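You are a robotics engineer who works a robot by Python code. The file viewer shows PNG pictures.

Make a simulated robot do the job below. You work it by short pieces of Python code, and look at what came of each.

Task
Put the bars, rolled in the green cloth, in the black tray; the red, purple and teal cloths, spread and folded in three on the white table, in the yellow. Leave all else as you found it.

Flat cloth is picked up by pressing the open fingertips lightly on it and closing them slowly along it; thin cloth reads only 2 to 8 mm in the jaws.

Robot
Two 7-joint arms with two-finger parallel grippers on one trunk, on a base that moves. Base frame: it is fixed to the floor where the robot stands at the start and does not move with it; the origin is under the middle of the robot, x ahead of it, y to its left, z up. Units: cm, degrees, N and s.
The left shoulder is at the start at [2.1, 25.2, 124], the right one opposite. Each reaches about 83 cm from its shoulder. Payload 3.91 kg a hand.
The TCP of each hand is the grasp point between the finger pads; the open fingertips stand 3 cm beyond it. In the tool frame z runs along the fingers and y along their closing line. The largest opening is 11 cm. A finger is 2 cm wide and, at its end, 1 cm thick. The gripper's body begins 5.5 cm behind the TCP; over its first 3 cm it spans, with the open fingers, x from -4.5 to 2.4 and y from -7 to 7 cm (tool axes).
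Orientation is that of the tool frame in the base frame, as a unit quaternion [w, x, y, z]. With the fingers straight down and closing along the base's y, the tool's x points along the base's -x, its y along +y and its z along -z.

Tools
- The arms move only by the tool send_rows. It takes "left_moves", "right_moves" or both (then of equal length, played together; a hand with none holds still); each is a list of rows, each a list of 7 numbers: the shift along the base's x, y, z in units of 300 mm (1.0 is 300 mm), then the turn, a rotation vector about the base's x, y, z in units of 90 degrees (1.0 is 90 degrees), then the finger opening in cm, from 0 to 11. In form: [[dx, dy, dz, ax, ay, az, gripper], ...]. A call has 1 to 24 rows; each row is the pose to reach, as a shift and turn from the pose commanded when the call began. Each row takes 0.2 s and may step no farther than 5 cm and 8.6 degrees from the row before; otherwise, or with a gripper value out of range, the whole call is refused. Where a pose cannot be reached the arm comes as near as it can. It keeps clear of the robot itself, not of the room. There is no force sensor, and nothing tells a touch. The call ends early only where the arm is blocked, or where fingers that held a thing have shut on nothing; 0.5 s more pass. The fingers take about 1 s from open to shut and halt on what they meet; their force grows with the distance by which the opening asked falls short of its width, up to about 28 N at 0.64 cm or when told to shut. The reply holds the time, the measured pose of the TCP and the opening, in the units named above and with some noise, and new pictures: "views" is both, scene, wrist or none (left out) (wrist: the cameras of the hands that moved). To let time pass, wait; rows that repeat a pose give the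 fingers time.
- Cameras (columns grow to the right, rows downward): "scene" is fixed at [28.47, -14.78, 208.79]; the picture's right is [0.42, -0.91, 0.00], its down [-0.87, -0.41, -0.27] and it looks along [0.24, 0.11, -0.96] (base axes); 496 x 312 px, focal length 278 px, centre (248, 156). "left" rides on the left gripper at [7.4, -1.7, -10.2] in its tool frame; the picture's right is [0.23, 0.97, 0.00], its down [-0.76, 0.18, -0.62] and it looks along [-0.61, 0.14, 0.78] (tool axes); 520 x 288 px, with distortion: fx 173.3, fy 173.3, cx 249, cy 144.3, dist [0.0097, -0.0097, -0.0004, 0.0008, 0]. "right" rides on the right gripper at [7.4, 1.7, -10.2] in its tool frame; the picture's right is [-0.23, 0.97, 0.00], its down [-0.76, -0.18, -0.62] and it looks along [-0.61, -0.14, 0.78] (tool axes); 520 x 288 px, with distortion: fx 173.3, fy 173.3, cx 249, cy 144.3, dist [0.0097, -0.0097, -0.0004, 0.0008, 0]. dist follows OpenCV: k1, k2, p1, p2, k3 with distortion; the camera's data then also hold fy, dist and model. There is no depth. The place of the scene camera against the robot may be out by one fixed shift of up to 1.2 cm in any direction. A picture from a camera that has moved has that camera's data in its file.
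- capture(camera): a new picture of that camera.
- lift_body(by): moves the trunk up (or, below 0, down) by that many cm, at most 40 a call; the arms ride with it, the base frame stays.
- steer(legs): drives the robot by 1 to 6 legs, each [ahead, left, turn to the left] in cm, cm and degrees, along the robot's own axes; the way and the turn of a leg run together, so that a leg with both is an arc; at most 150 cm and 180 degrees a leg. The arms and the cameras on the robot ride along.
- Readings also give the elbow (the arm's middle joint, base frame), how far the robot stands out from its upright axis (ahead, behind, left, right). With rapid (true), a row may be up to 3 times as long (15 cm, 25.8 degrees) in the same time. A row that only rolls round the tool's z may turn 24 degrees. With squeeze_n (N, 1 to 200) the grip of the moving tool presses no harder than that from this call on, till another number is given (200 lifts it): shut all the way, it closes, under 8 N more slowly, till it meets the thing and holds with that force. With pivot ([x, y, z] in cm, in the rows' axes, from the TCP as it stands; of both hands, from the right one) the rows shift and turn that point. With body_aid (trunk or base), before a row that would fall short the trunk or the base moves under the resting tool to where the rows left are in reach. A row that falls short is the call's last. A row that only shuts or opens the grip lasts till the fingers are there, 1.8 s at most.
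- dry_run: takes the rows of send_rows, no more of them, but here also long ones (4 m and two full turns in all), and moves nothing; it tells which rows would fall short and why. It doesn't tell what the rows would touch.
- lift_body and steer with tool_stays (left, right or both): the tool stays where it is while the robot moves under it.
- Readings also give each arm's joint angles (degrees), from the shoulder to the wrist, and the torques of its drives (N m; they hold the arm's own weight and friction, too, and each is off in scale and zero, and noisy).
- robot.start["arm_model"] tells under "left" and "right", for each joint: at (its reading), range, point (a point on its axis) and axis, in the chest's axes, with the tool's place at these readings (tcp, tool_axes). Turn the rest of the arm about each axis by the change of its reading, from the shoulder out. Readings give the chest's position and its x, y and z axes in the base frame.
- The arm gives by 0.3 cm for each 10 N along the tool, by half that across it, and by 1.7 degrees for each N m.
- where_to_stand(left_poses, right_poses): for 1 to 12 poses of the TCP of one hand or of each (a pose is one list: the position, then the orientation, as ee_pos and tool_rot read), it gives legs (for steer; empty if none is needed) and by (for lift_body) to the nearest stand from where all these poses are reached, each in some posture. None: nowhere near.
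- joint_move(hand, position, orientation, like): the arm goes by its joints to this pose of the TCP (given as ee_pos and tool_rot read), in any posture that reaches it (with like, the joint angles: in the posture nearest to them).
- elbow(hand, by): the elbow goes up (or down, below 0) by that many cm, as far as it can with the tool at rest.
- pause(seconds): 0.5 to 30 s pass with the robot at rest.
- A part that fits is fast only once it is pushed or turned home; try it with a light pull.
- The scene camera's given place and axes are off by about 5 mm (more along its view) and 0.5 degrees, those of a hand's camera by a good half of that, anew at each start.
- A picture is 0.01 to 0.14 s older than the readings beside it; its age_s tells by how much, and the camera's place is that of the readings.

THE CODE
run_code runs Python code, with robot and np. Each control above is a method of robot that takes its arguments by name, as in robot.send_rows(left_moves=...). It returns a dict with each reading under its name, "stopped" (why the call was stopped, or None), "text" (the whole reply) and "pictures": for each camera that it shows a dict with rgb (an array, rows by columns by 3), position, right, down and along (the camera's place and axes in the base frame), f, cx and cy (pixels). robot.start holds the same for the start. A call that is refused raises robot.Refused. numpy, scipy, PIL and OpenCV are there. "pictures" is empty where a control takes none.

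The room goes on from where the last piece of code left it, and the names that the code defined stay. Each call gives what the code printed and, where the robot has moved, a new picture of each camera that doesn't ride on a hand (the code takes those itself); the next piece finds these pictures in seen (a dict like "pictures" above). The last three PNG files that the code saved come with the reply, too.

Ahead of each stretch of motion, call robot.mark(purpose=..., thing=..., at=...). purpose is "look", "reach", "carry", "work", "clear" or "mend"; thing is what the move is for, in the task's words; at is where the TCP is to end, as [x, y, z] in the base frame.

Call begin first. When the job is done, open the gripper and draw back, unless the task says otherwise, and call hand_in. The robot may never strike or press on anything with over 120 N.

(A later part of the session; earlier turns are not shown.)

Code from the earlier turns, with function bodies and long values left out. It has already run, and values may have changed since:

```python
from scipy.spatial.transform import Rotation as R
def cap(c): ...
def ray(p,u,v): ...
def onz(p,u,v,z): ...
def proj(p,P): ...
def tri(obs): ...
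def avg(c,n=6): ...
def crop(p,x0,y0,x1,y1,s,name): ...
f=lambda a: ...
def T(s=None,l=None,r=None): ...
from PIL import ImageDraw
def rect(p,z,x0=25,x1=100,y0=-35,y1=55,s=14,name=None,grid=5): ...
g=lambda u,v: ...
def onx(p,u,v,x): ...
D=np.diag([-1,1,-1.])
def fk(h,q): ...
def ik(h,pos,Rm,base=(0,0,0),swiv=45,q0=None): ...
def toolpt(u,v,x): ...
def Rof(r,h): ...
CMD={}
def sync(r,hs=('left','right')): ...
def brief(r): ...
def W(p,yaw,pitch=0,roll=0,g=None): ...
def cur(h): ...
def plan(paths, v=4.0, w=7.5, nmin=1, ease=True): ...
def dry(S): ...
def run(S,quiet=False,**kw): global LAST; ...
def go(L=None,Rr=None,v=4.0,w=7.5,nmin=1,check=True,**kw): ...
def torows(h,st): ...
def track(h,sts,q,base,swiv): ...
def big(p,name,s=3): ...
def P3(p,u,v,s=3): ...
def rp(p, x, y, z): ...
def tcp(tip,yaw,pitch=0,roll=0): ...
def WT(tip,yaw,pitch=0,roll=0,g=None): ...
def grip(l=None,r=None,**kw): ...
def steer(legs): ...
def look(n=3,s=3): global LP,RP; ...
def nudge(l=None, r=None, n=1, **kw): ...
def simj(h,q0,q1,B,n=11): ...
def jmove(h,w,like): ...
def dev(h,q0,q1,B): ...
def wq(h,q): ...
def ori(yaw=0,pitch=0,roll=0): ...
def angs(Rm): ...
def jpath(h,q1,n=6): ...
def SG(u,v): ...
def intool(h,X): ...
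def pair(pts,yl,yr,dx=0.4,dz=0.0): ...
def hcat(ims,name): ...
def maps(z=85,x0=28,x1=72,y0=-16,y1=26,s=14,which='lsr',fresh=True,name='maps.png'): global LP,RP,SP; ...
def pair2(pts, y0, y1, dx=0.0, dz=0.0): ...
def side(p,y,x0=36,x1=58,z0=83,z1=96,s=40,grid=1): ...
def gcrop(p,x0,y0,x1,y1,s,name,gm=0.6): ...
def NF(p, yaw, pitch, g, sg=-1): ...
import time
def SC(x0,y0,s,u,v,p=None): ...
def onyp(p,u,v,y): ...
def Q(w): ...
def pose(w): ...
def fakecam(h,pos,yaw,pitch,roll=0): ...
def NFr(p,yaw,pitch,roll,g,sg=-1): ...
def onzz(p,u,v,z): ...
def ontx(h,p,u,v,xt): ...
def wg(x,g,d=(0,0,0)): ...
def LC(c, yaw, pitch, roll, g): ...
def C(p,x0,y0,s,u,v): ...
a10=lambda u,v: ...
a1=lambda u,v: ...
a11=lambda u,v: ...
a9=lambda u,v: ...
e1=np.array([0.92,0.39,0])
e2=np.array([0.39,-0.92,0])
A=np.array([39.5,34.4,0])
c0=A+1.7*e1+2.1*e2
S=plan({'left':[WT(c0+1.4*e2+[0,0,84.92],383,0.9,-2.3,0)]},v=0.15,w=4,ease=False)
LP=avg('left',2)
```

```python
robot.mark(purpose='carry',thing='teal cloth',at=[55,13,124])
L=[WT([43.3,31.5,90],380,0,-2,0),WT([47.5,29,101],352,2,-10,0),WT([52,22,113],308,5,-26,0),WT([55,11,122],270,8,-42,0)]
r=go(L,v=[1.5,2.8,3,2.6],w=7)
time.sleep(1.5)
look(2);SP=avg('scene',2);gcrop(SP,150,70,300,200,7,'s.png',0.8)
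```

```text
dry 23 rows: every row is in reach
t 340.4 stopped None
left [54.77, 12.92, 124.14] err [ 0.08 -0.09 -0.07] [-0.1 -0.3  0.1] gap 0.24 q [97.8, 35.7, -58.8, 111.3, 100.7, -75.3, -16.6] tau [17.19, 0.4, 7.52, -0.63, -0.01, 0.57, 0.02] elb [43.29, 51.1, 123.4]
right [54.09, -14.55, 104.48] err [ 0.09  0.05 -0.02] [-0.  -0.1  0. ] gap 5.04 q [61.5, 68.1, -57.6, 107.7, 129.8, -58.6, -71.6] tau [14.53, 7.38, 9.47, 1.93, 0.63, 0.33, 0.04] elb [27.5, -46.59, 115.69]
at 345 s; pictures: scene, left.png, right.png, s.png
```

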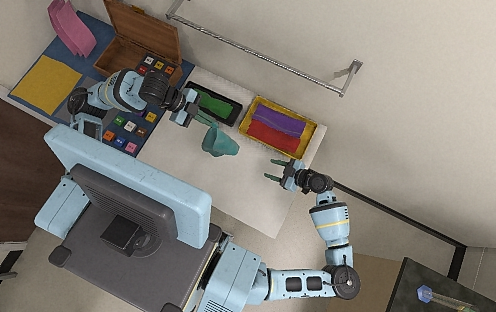

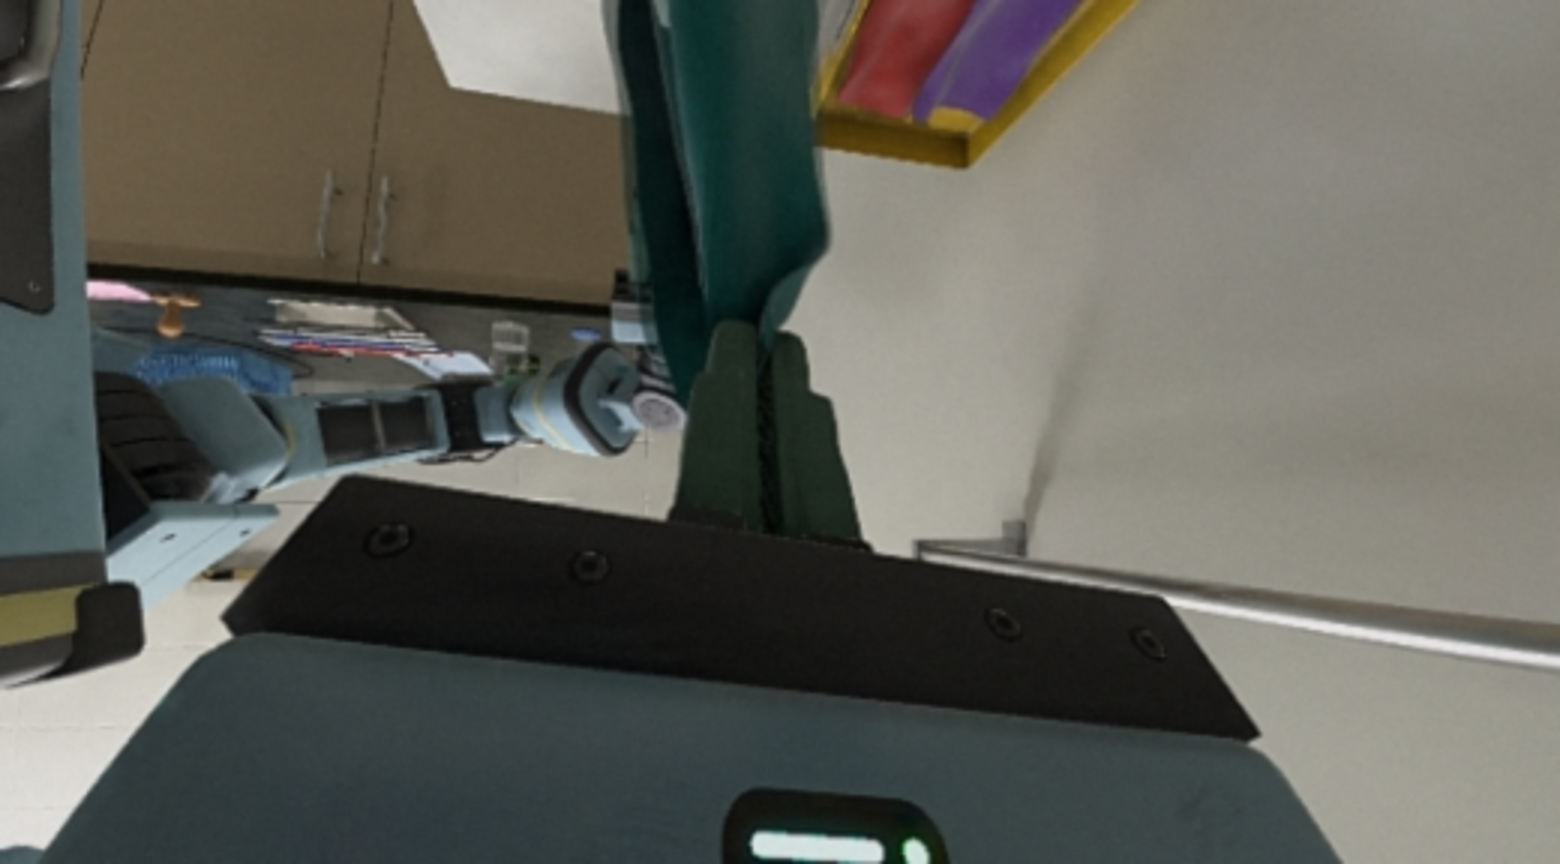

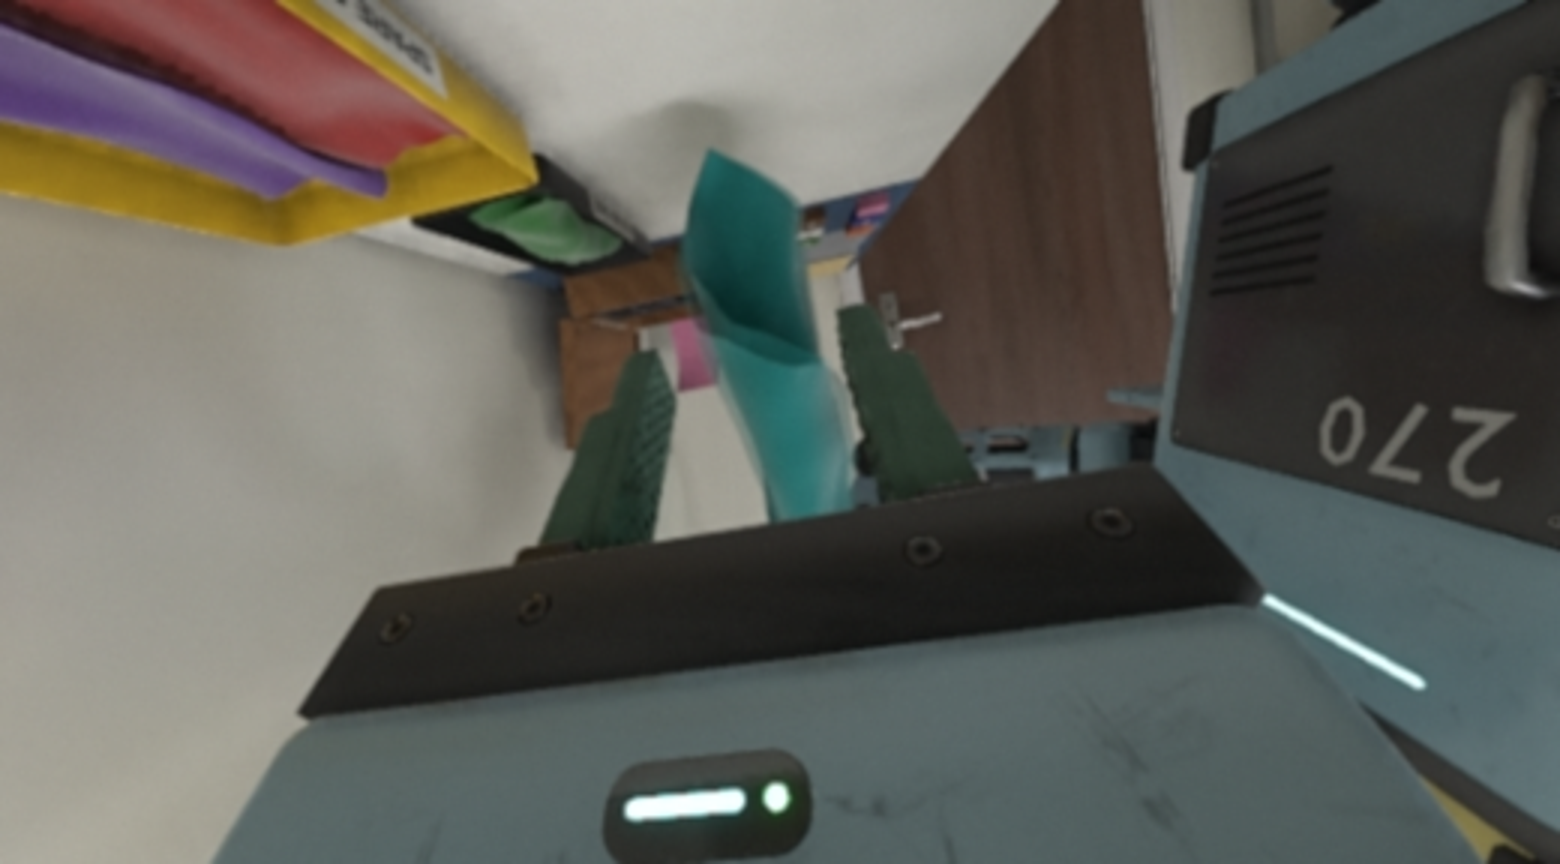

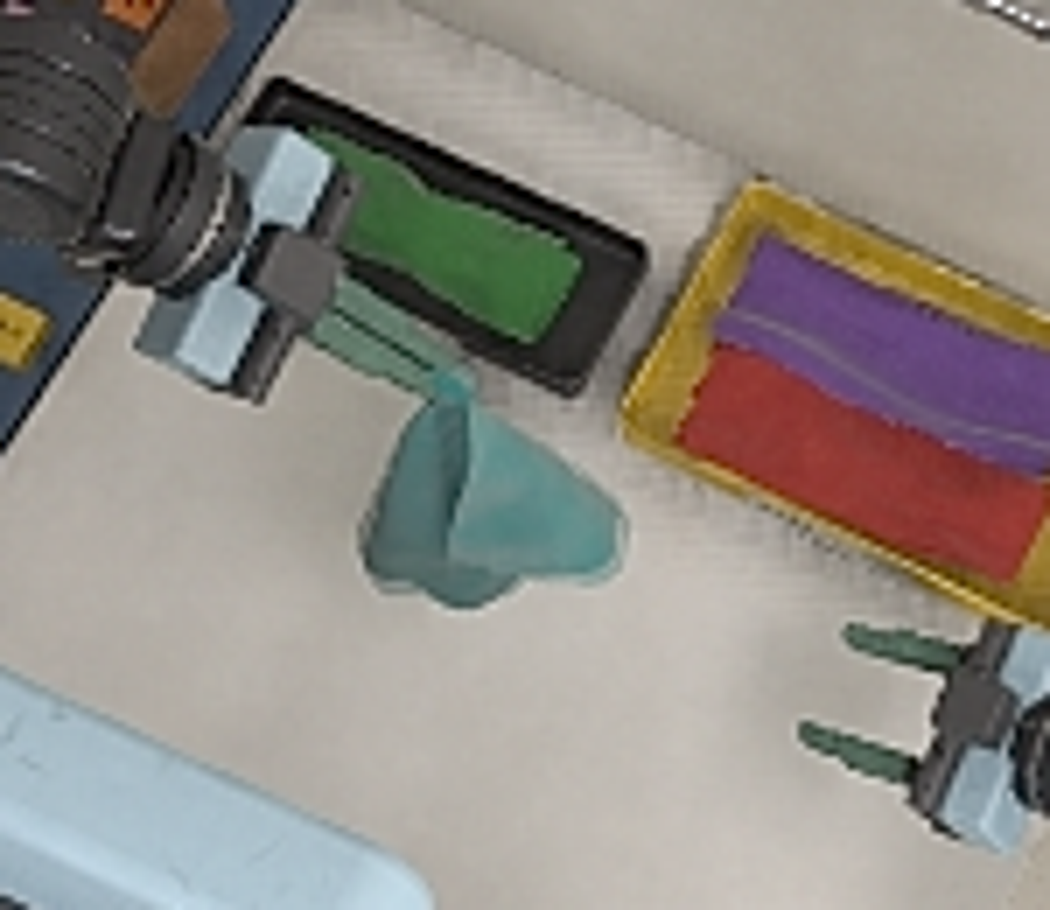

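```python
R1_=cap('right');time.sleep(0.4);R2_=cap('right');time.sleep(0.4);R3_=cap('right')
hcat([gcrop(p,215,35,300,185,6,None,0.7) for p in (R1_,R2_,R3_)],'a.png')
SP=cap('scene');gcrop(SP,190,112,250,165,16,'s.png',0.8)
```

```text
at 349 s; pictures: a.png, s.png
```

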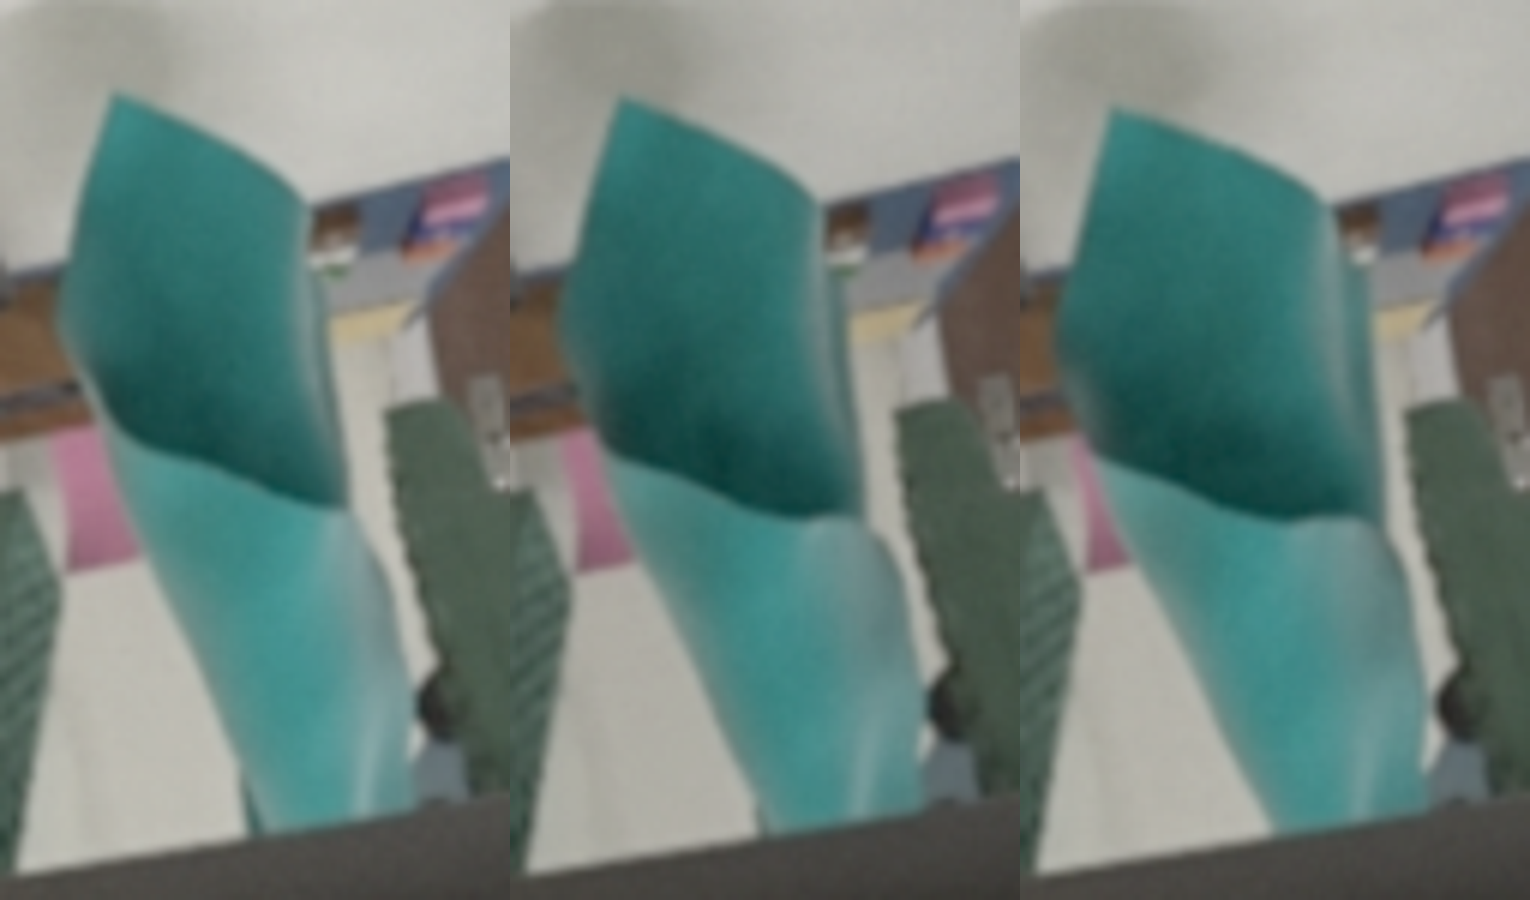

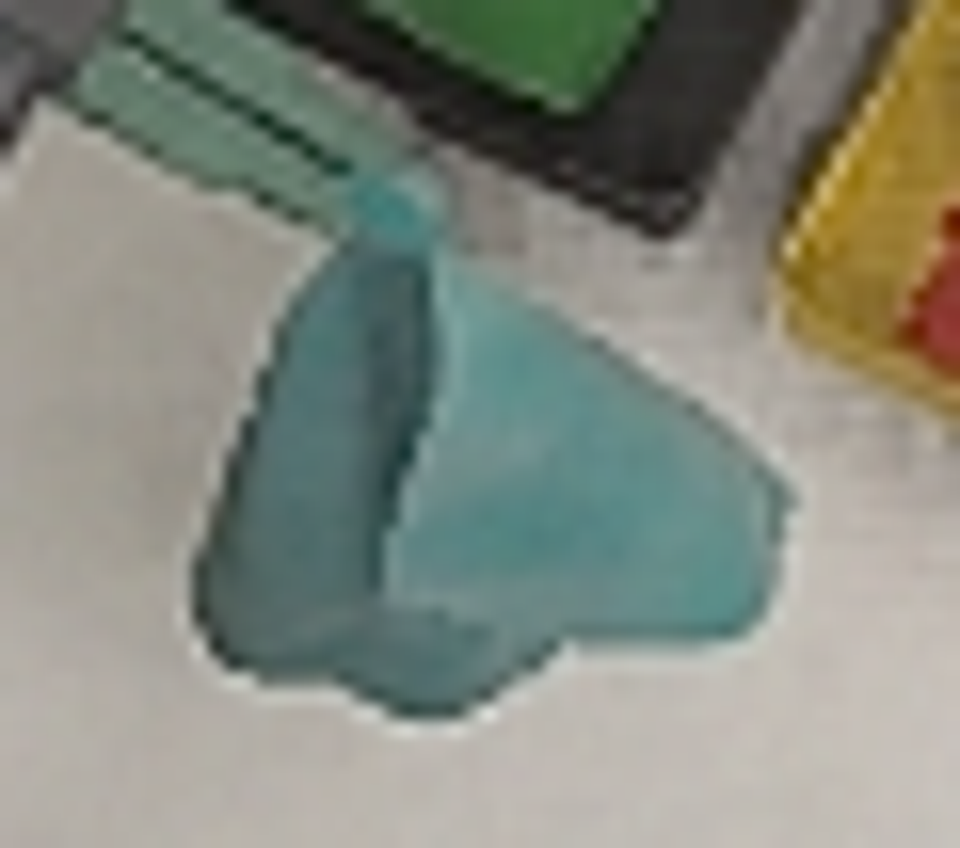

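```python
time.sleep(2.0)
SP=cap('scene');RP=cap('right');LP=cap('left');SP2=cap('scene')
hcat([gcrop(SP,190,112,250,165,13,None,0.8),gcrop(SP2,190,112,250,165,13,None,0.8)],'s.png')
hcat([gcrop(RP,215,35,300,185,6,None,0.7),gcrop(LP,185,0,300,150,6,None,0.5)],'a.png')
```

```text
at 349 s; pictures: s.png, a.png
```

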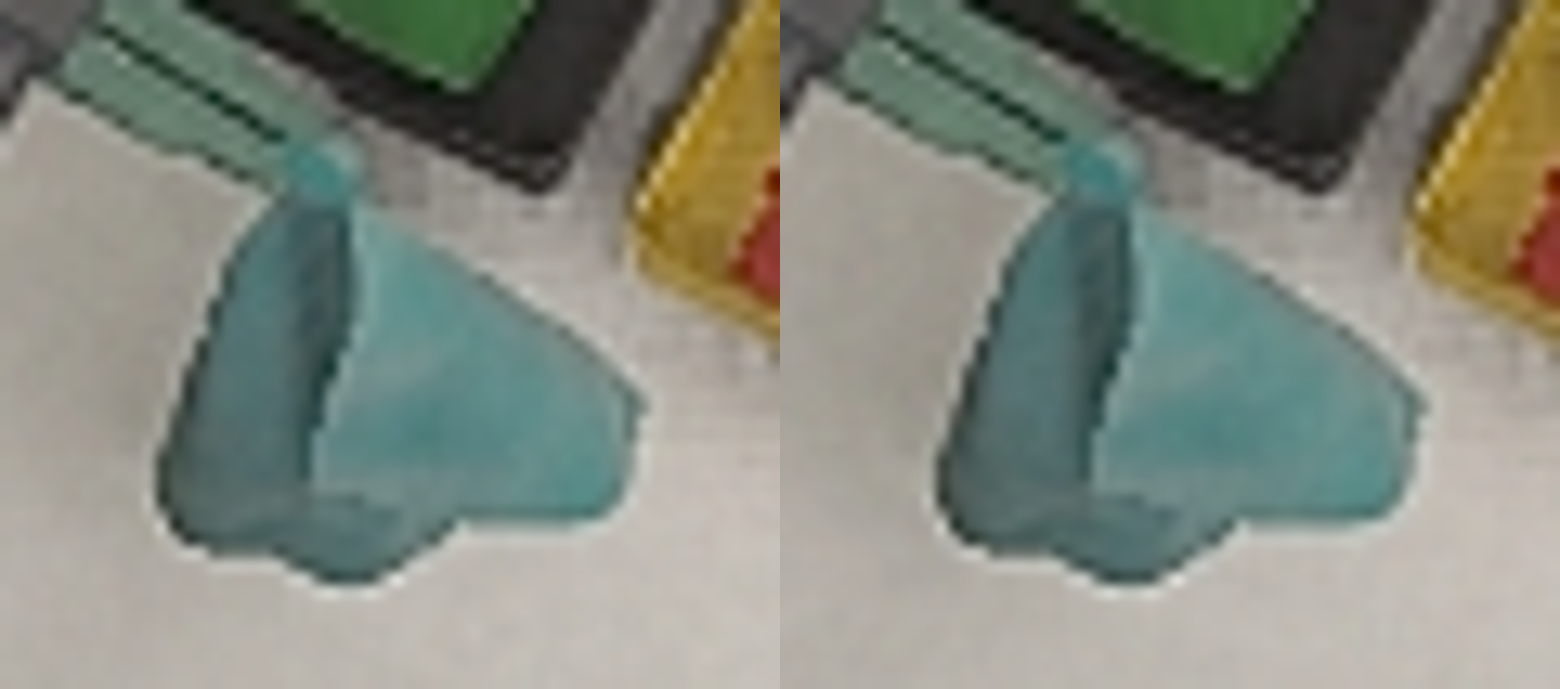

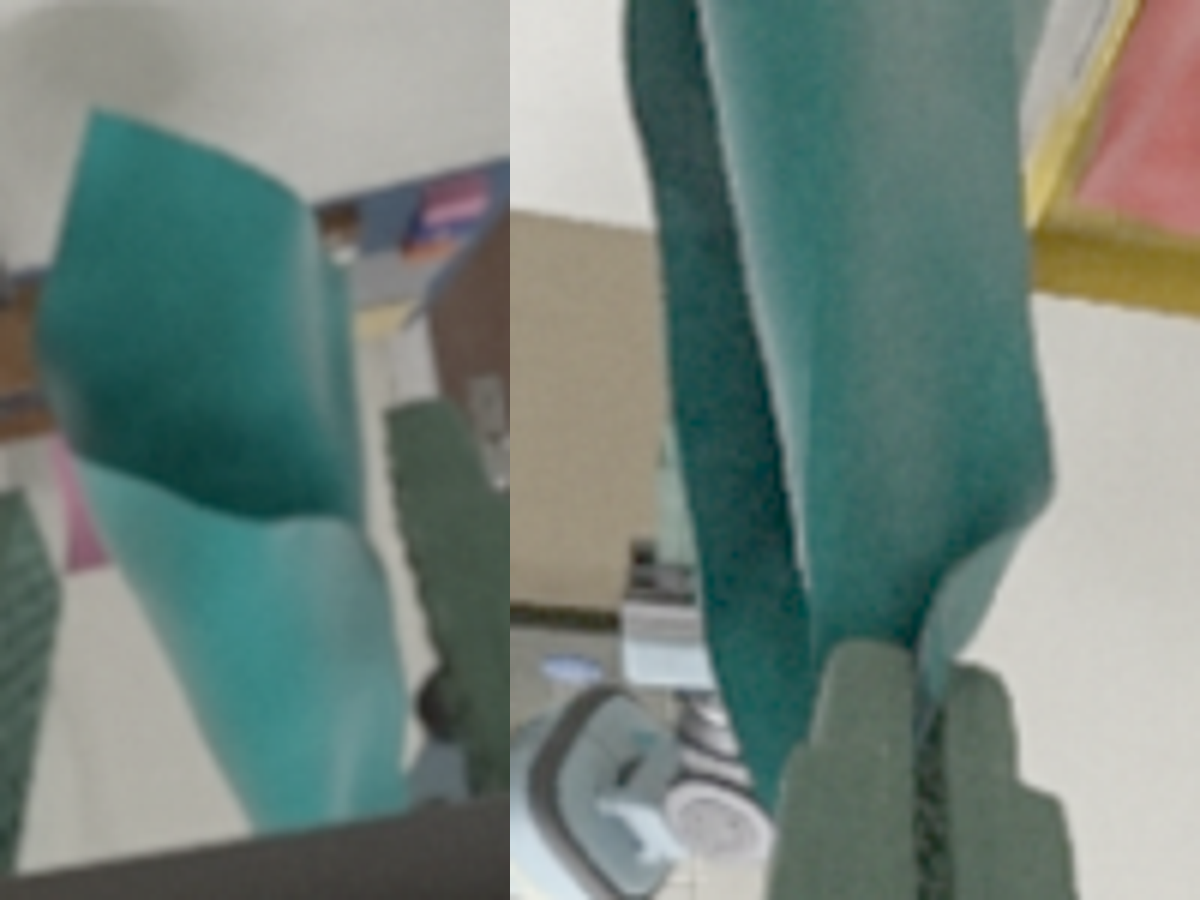

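```python
SP=avg('scene',6);RP=avg('right',4);LP=avg('left',4)
sc=lambda u,v:C(SP,190,112,13,u,v)
imR=gcrop(RP,215,35,300,185,7,None,0.7);dR=ImageDraw.Draw(imR)
imL=gcrop(LP,185,0,300,150,7,None,0.5);dL=ImageDraw.Draw(imL)
tipL=CMD['left'][0]+CMD['left'][1][:,2]*3;print(tipL)
for nm,(u,v),col in(('B',(315,487),'red'),('H',(357,260),'orange'),('H2',(335,370),'magenta'),('Rt',(600,515),'yellow'),('Lf',(165,500),'white'),('Bot',(345,583),'blue')):
    for z in range(88,124,3):
        X=onz(*sc(u,v),z)-[0,0.5,0]
        for p,d,x0,y0 in((RP,dR,215,35),(LP,dL,185,0)):
            q=proj(p,X[None])[0];a,b=(q[0]-x0+.5)*7,(q[1]-y0+.5)*7
            d.ellipse([a-2,b-2,a+2,b+2],fill=col);d.text((a+4,b-5),'%s%d'%(nm,z),fill=col)
    print(nm,[(onz(*sc(u,v),z)-[0,.5,0]).round(1).tolist() for z in (92,98,104,110,116)])
hcat([imR,imL],'a.png')
gcrop(SP,190,112,250,165,18,'s.png',0.8)
```

```text
[ 55.  11. 122.]
B [[54.2, 13.3, 92.0], [52.9, 11.8, 98.0], [51.6, 10.4, 104.0], [50.3, 8.9, 110.0], [48.9, 7.4, 116.0]]
H [[62.1, 15.7, 92.0], [60.4, 14.1, 98.0], [58.7, 12.5, 104.0], [56.9, 10.9, 110.0], [55.2, 9.3, 116.0]]
H2 [[58.2, 14.6, 92.0], [56.7, 13.0, 98.0], [55.2, 11.5, 104.0], [53.7, 10.0, 110.0], [52.1, 8.4, 116.0]]
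Rt [[57.4, 4.1, 92.0], [55.9, 3.1, 98.0], [54.4, 2.1, 104.0], [52.9, 1.1, 110.0], [51.5, 0.1, 116.0]]
Lf [[51.7, 17.7, 92.0], [50.5, 16.0, 98.0], [49.3, 14.3, 104.0], [48.1, 12.6, 110.0], [46.9, 10.9, 116.0]]
Bot [[51.7, 10.9, 92.0], [50.5, 9.5, 98.0], [49.3, 8.2, 104.0], [48.1, 6.8, 110.0], [46.9, 5.5, 116.0]]
at 349 s; pictures: a.png, s.png
```

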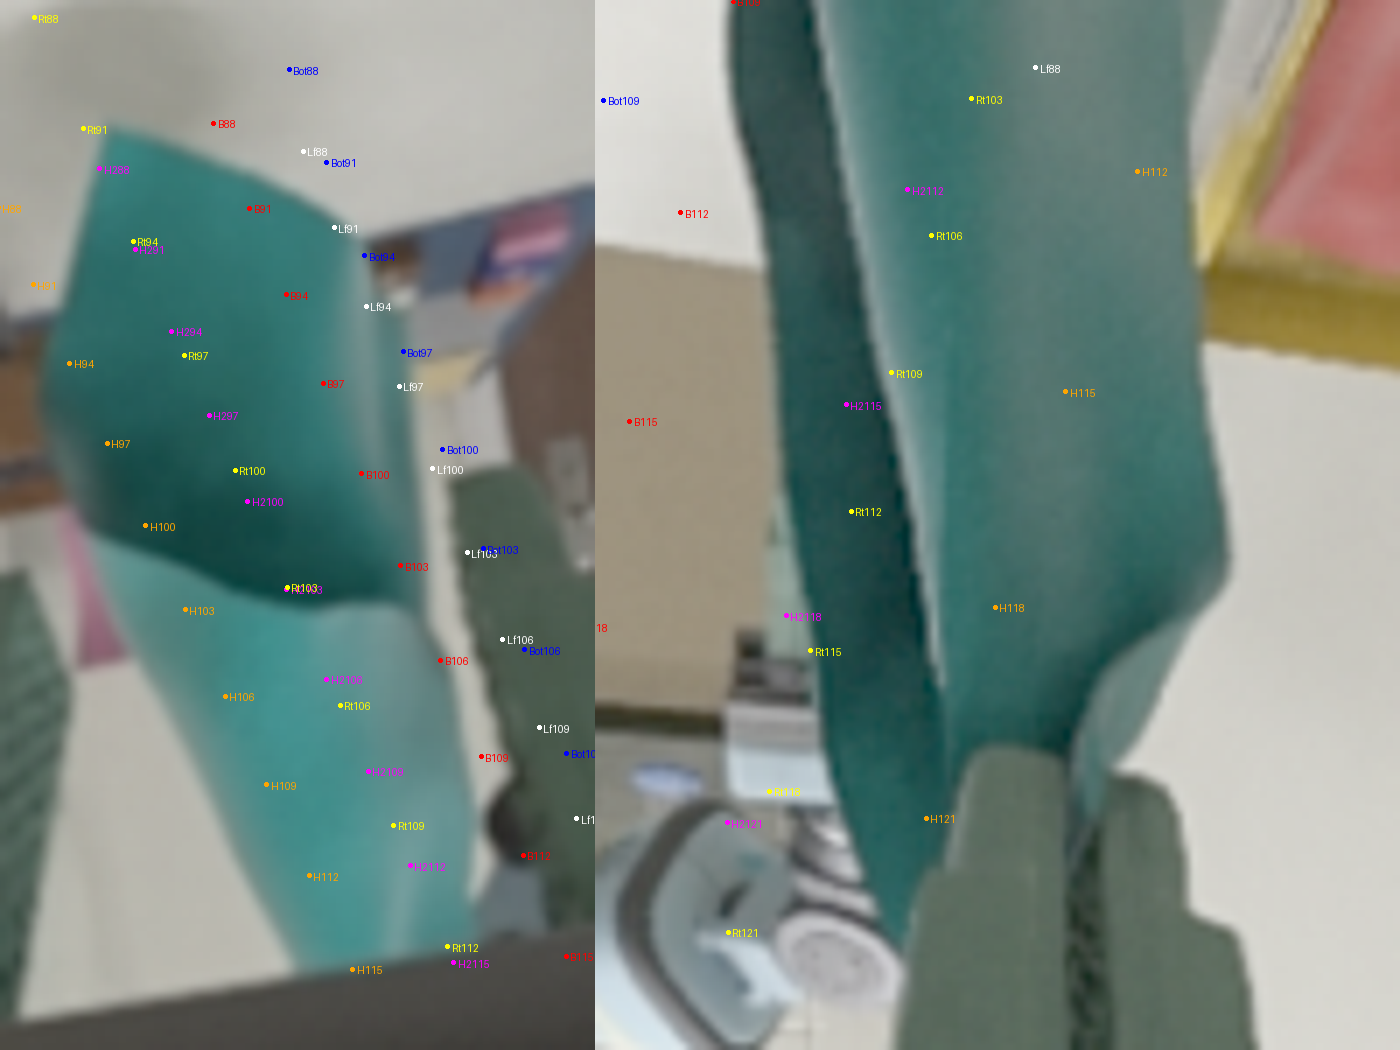

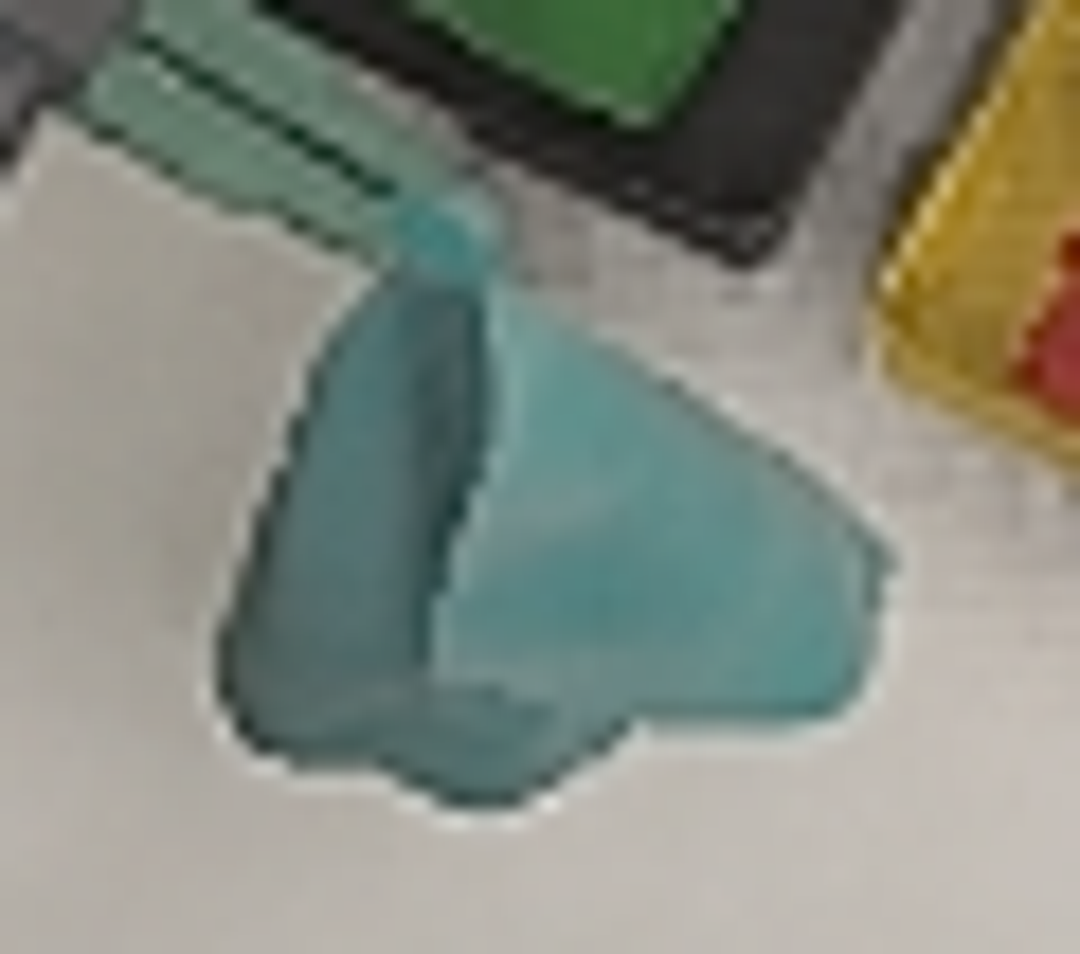

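```python
def ypr(M,yaw0):
    a=R.from_matrix(M@D.T).as_euler('YXZ',degrees=True);y=a[2]+360*np.round((yaw0-a[2])/360);return float(y),float(-a[0]),float(a[1])
def Rz(a): return R.from_euler('z',a,degrees=True).as_matrix()
M0=ori(270,8,-42)
def RH(tip,az,p,g,tw=0):  # right hand, camera below, fingers at azimuth az, pitch p (90 = level)
    return WT(tip,*ypr(Rz(az)@ori(-360+tw,p,0),-330),g)
for th,end in((95,(67,5,123)),(110,(66,7,123)),(120,(66,8,123))):
    L=[];
    for f in(1/3,2/3,1):
        L.append(WT(np.array([55,11,122])*(1-f)+np.array(end)*f,*ypr(Rz(th*f)@M0,270+th*f),0))
    B=np.array(end)+Rz(th)@np.array([-4.2,-1.5,-14.5]);az=th-80;u=Rz(az)@np.array([1,0,0])
    pre=B-7*u
    Rr=[RH(np.array([54,-12,103])*(1-f)+pre*f,90*(1-f)+az*f,60*(1-f)+80*f,5-2*f) for f in(1/3,2/3,1)]
    print(th,B.round(1),L[-1].round(1),Rr[-1].round(1))
    dry(plan({'left':L,'right':Rr},v=3,w=6))
```

```text
95 [ 68.9   0.9 108.5] [ 65.    4.5 125.2 358.4  41.8   9.3   0. ] [  59.2   -1.6  109.  -357.3   79.7   14.8    3. ]
dry 24 rows: every row is in reach
110 [ 68.8   3.6 108.5] [ 64.2   6.  125.2 370.2  38.9  19.    0. ] [  60.2   -1.4  109.  -354.3   78.5   29.5    3. ]
dry 23 rows: every row is in reach
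120 [ 69.4   5.1 108.5] [ 64.4   6.7 125.2 378.7  35.6  25.1   0. ] [  61.8   -1.3  109.  -351.7   77.    39.3    3. ]
dry 23 rows: every row is in reach
at 349 s; pictures: scene
```

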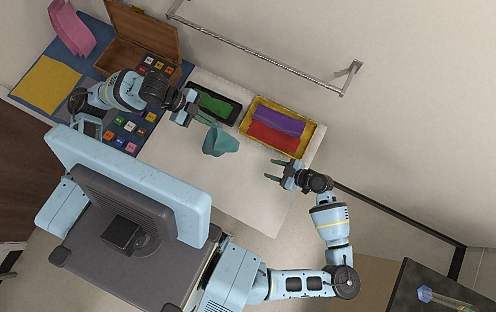

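```python
th,end=110,(65,7,123)
L=[WT(np.array([55,11,122])*(1-f)+np.array(end)*f,*ypr(Rz(th*f)@M0,270+th*f),0) for f in(.25,.5,.75,1)]
B=np.array(end)+Rz(th)@np.array([-4.2,-1.5,-14.5]);az=th-78;u=Rz(az)@np.array([1,0,0]);pre=B-8.5*u+[0,0,-0.5]
Rr=[RH(np.array([54,-12,103])*(1-f**1.5)+pre*f**1.5,90*(1-f)+az*f,60*(1-f)+80*f,5-2*f) for f in(.25,.5,.75,1)]
robot.mark(purpose='reach',thing='teal cloth',at=[float(x) for x in (B-1.5*u).round(1)])
r=go(L,Rr,v=3,w=5.5)
time.sleep(2.5)
RP=cap('right');big(RP,'right.png',3)
```

```text
dry 25 rows: every row is in reach
t 355.0 stopped None
left [63.3, 6.06, 125.16] err [ 0.08  0.04 -0.05] [-0.2 -0.  -0.2] gap 0.24 q [128.2, -1.5, -94.7, 81.7, 75.9, -102.5, 94.2] tau [18.18, 3.48, 7.29, -3.27, -0.64, -0.29, 0.0] elb [44.81, 29.9, 138.41]
right [58.23, -2.4, 108.55] err [0.1  0.1  0.03] [-0.  0. -0.] gap 2.94 q [37.0, 42.6, -43.2, 134.9, 4.5, -46.3, 44.5] tau [12.83, 4.91, 6.99, 4.54, -0.59, 0.72, 0.05] elb [28.12, -37.7, 101.5]
at 358 s; pictures: scene, right.png
```

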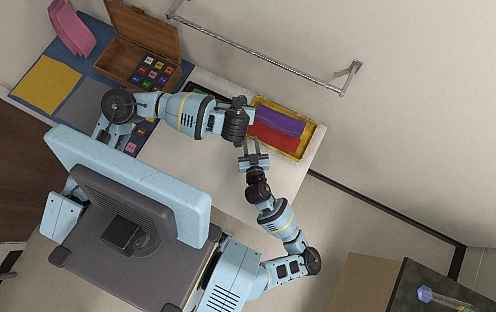

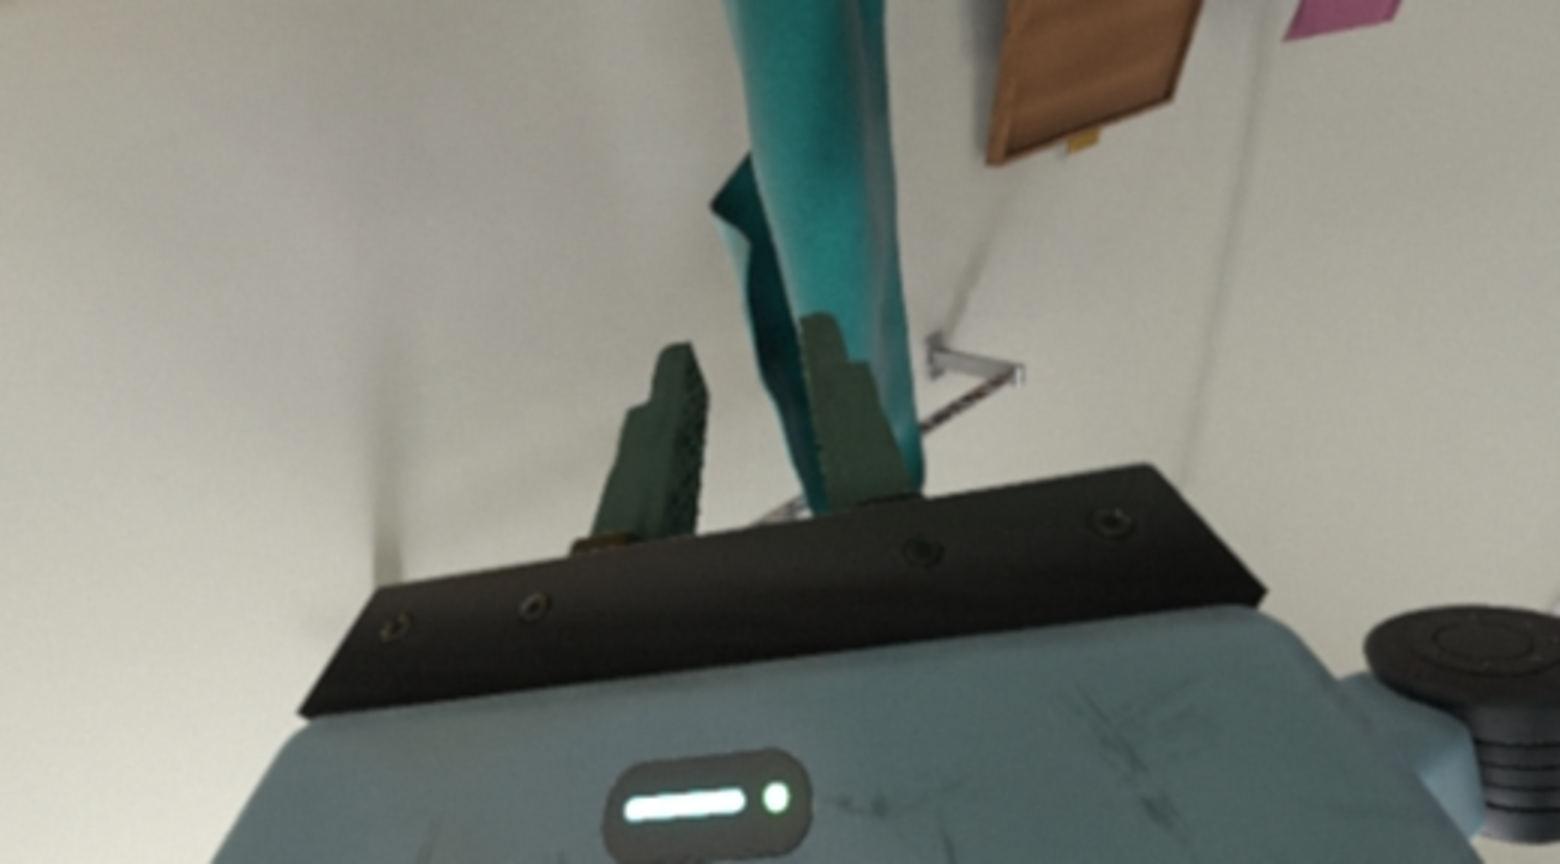

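```python
time.sleep(2.0)
RP=avg('right',3);LP=avg('left',3);SP=avg('scene',3)
gcrop(RP,205,0,325,180,6,'a.png',0.55);big(LP,'left.png',3);gcrop(SP,215,95,285,175,10,'s.png',0.8)
```

```text
at 358 s; pictures: a.png, left.png, s.png
```

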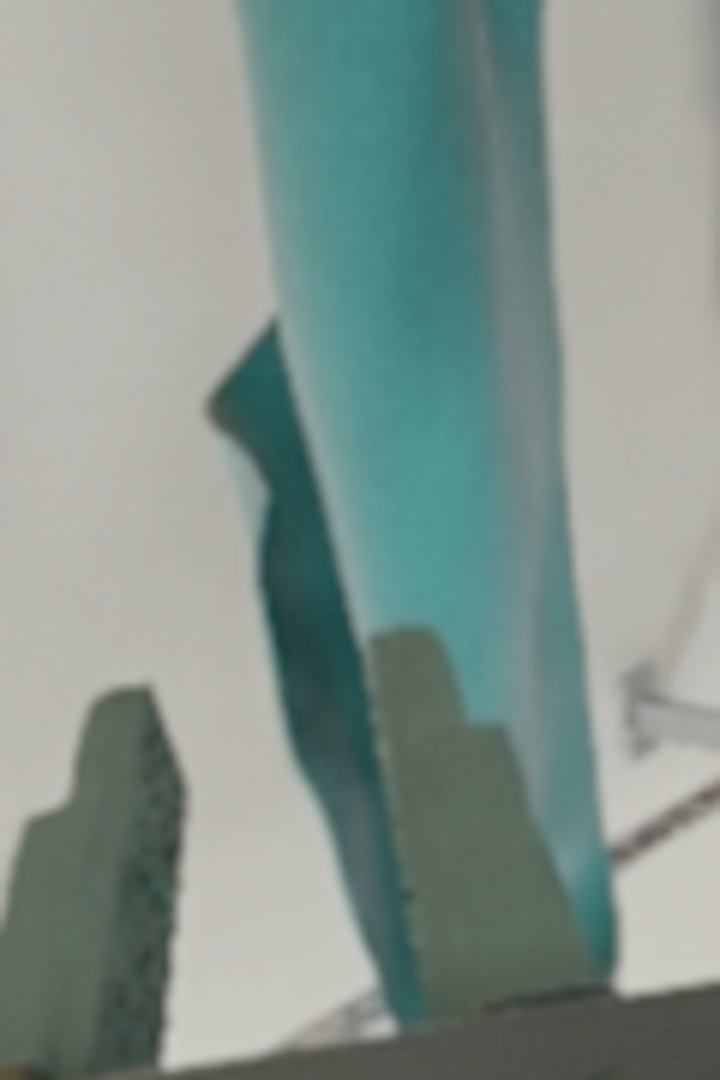

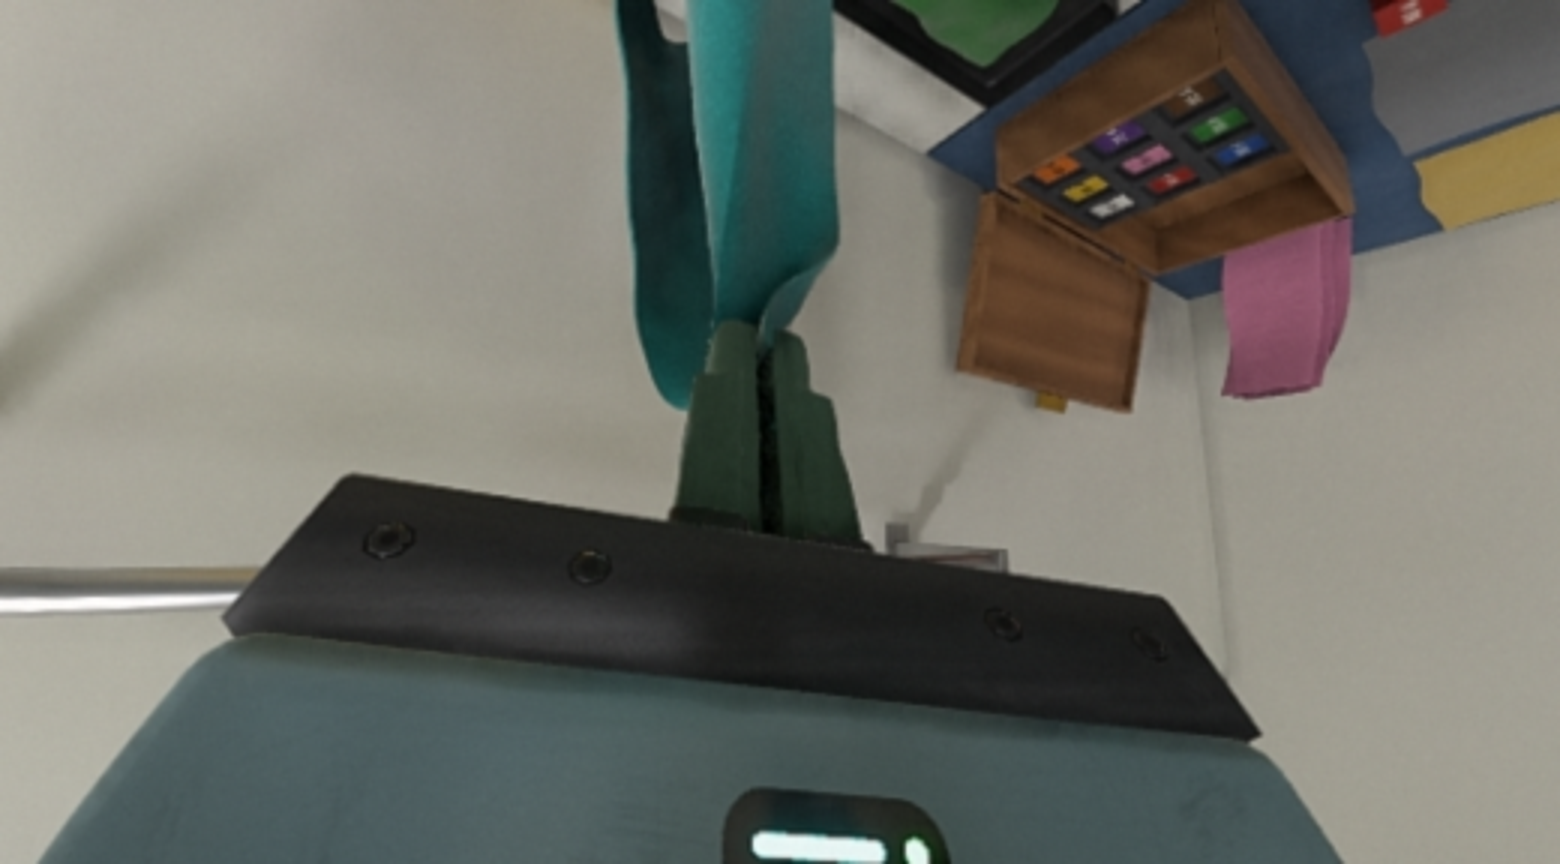

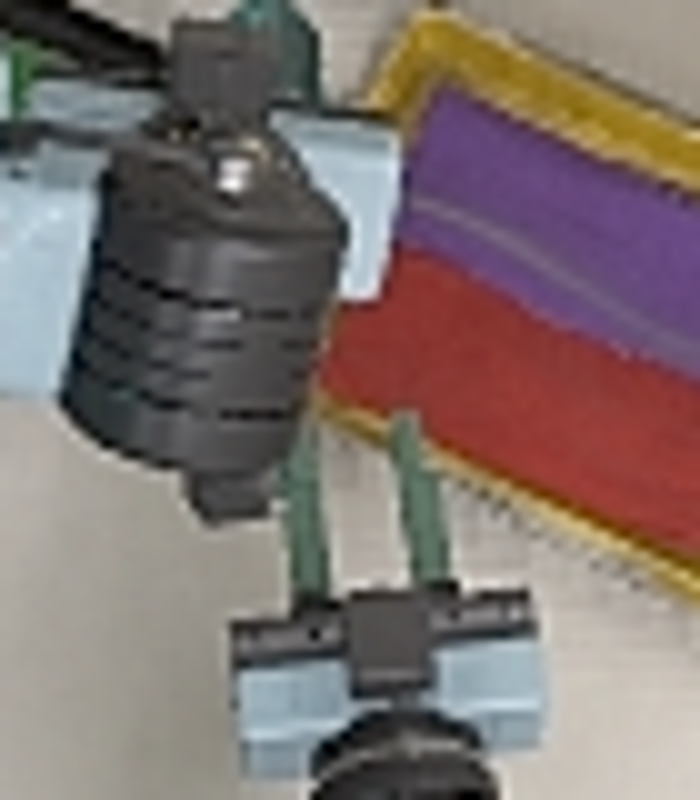

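```python
cr=lambda u,v:C(RP,205,0,6,u,v)
def curve_tri(obs,pts,cam,mk):
    pts=np.array(pts,float);t=np.linspace(0,len(pts)-1,200);I=np.stack([np.interp(t,np.arange(len(pts)),pts[:,k]) for k in(0,1)],1)
    best=min(((tri([obs,mk(u,v)]),(u,v)) for u,v in I),key=lambda a:a[0][1][0]+0)
    return best[0],np.round(best[1])
hemL=[(610,-150),(613,-70),(617,0),(624,60),(628,130),(631,200),(636,300),(645,350),(662,398),(685,410)]
for u,v in((268,495),(260,560),(275,670),(297,765),(330,830),(360,930),(395,1020)):
    print((u,v),curve_tri(cr(u,v),hemL,LP,lambda a,b:P3(LP,a,b)))
foldL=[(684,-150),(686,-70),(688,0),(690,80),(697,150),(707,210),(713,280),(712,330)]
for u,v in((280,320),(315,470),(345,580),(368,660)):
    print('fold',(u,v),curve_tri(cr(u,v),foldL,LP,lambda a,b:P3(LP,a,b)))
botL=[(640,-60),(655,0),(660,25),(668,40),(688,43)]
for u,v in((210,405),(240,360),(278,318)):
    print('bot',(u,v),curve_tri(cr(u,v),botL,LP,lambda a,b:P3(LP,a,b)))
print(B,CMD['right'][0]+3*CMD['right'][1][:,2],CMD['right'][1].round(2),RP['position'],LP['position'])
```

```text
(268, 495) ((array([ 66.68,   2.62, 106.16]), [0.26, 0.26]), array([ 610., -150.]))
(260, 560) ((array([ 66.98,   2.57, 107.33]), [0.0, 0.0]), array([ 611., -114.]))
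(275, 670) ((array([ 72.23,   4.93, 111.41]), [0.0, 0.0]), array([628., 125.]))
(297, 765) ((array([ 74.76,   6.16, 115.4 ]), [0.0, 0.0]), array([633., 247.]))
(330, 830) ((array([ 71.87,   5.3 , 116.4 ]), [0.0, 0.0]), array([633., 234.]))
(360, 930) ((array([ 71.04,   5.23, 119.45]), [0.09, 0.09]), array([636., 297.]))
(395, 1020) ((array([ 68.32,   4.36, 120.81]), [0.18, 0.18]), array([636., 301.]))
fold (280, 320) ((array([ 73.59,   7.97, 103.32]), [0.0, 0.0]), array([689.,  20.]))
fold (315, 470) ((array([ 76.26,   9.72, 107.47]), [0.0, 0.0]), array([696., 141.]))
fold (345, 580) ((array([ 83.34,  14.27, 112.87]), [0.0, 0.0]), array([713., 298.]))
fold (368, 660) ((array([ 81.08,  13.25, 115.47]), [0.0, 0.0]), array([712., 321.]))
bot (210, 405) ((array([ 70.44,   4.25, 104.51]), [0.26, 0.26]), array([640., -60.]))
bot (240, 360) ((array([ 74.19,   6.92, 103.98]), [0.0, 0.0]), array([663.,  31.]))
bot (278, 318) ((array([ 74.76,   8.52, 103.29]), [0.07, 0.07]), array([688.,  43.]))
[ 67.84602353   3.56632121 108.5       ] [ 60.63761472  -0.93799254 108.        ] [[-0.15 -0.53  0.84]
 [-0.09  0.85  0.52]
 [-0.98 -0.   -0.17]] [ 47.68  -7.14 102.98] [ 5.2360e+01 -1.0000e-01  1.2764e+02]
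at 358 s; pictures: none, as the robot has not moved
```

```python
RB1=RP;obsB=[cr(268,495)]
Bc=np.array([67.3,3.0,106.3]);az=25;pp=66
Mr=Rz(az)@ori(-360,pp,0);b=Mr[:,2];h=-Mr[:,0];nr=Rz(az)@np.array([0,-1,0]);print(b,h,nr)
G=Bc+1.8*h+2.5*b
r=go(Rr=[RH(G-4.6*b+1.1*nr,az,pp,3.0)],v=1.5,w=4)
time.sleep(0.5)
RP=avg('right',3);gcrop(RP,190,0,320,180,6,'a.png',0.55)
```

```text
[ 0.82795336  0.38608099 -0.40673664] [0.36862859 0.17189433 0.91354546] [ 0.42261826 -0.90630779  0.        ]
dry 5 rows: every row is in reach
t 359.8 stopped None
left [63.27, 5.99, 125.16] err [ 0.05 -0.03 -0.05] [-0.1 -0.  -0.2] gap 0.24 q [128.1, -1.5, -94.7, 81.7, 75.8, -102.5, 94.1] tau [18.52, 3.85, 7.11, -3.14, -0.6, -0.36, 0.03] elb [44.81, 29.9, 138.41]
right [64.2, 0.4, 110.02] err [-0.01  0.06  0.  ] [-0.1  0.1 -0. ] gap 2.94 q [55.2, 31.0, -48.1, 124.1, 16.9, -69.4, 41.4] tau [18.11, 1.58, 7.69, 3.58, -0.44, 0.57, -0.03] elb [36.9, -31.89, 103.81]
at 361 s; pictures: scene, a.png
```

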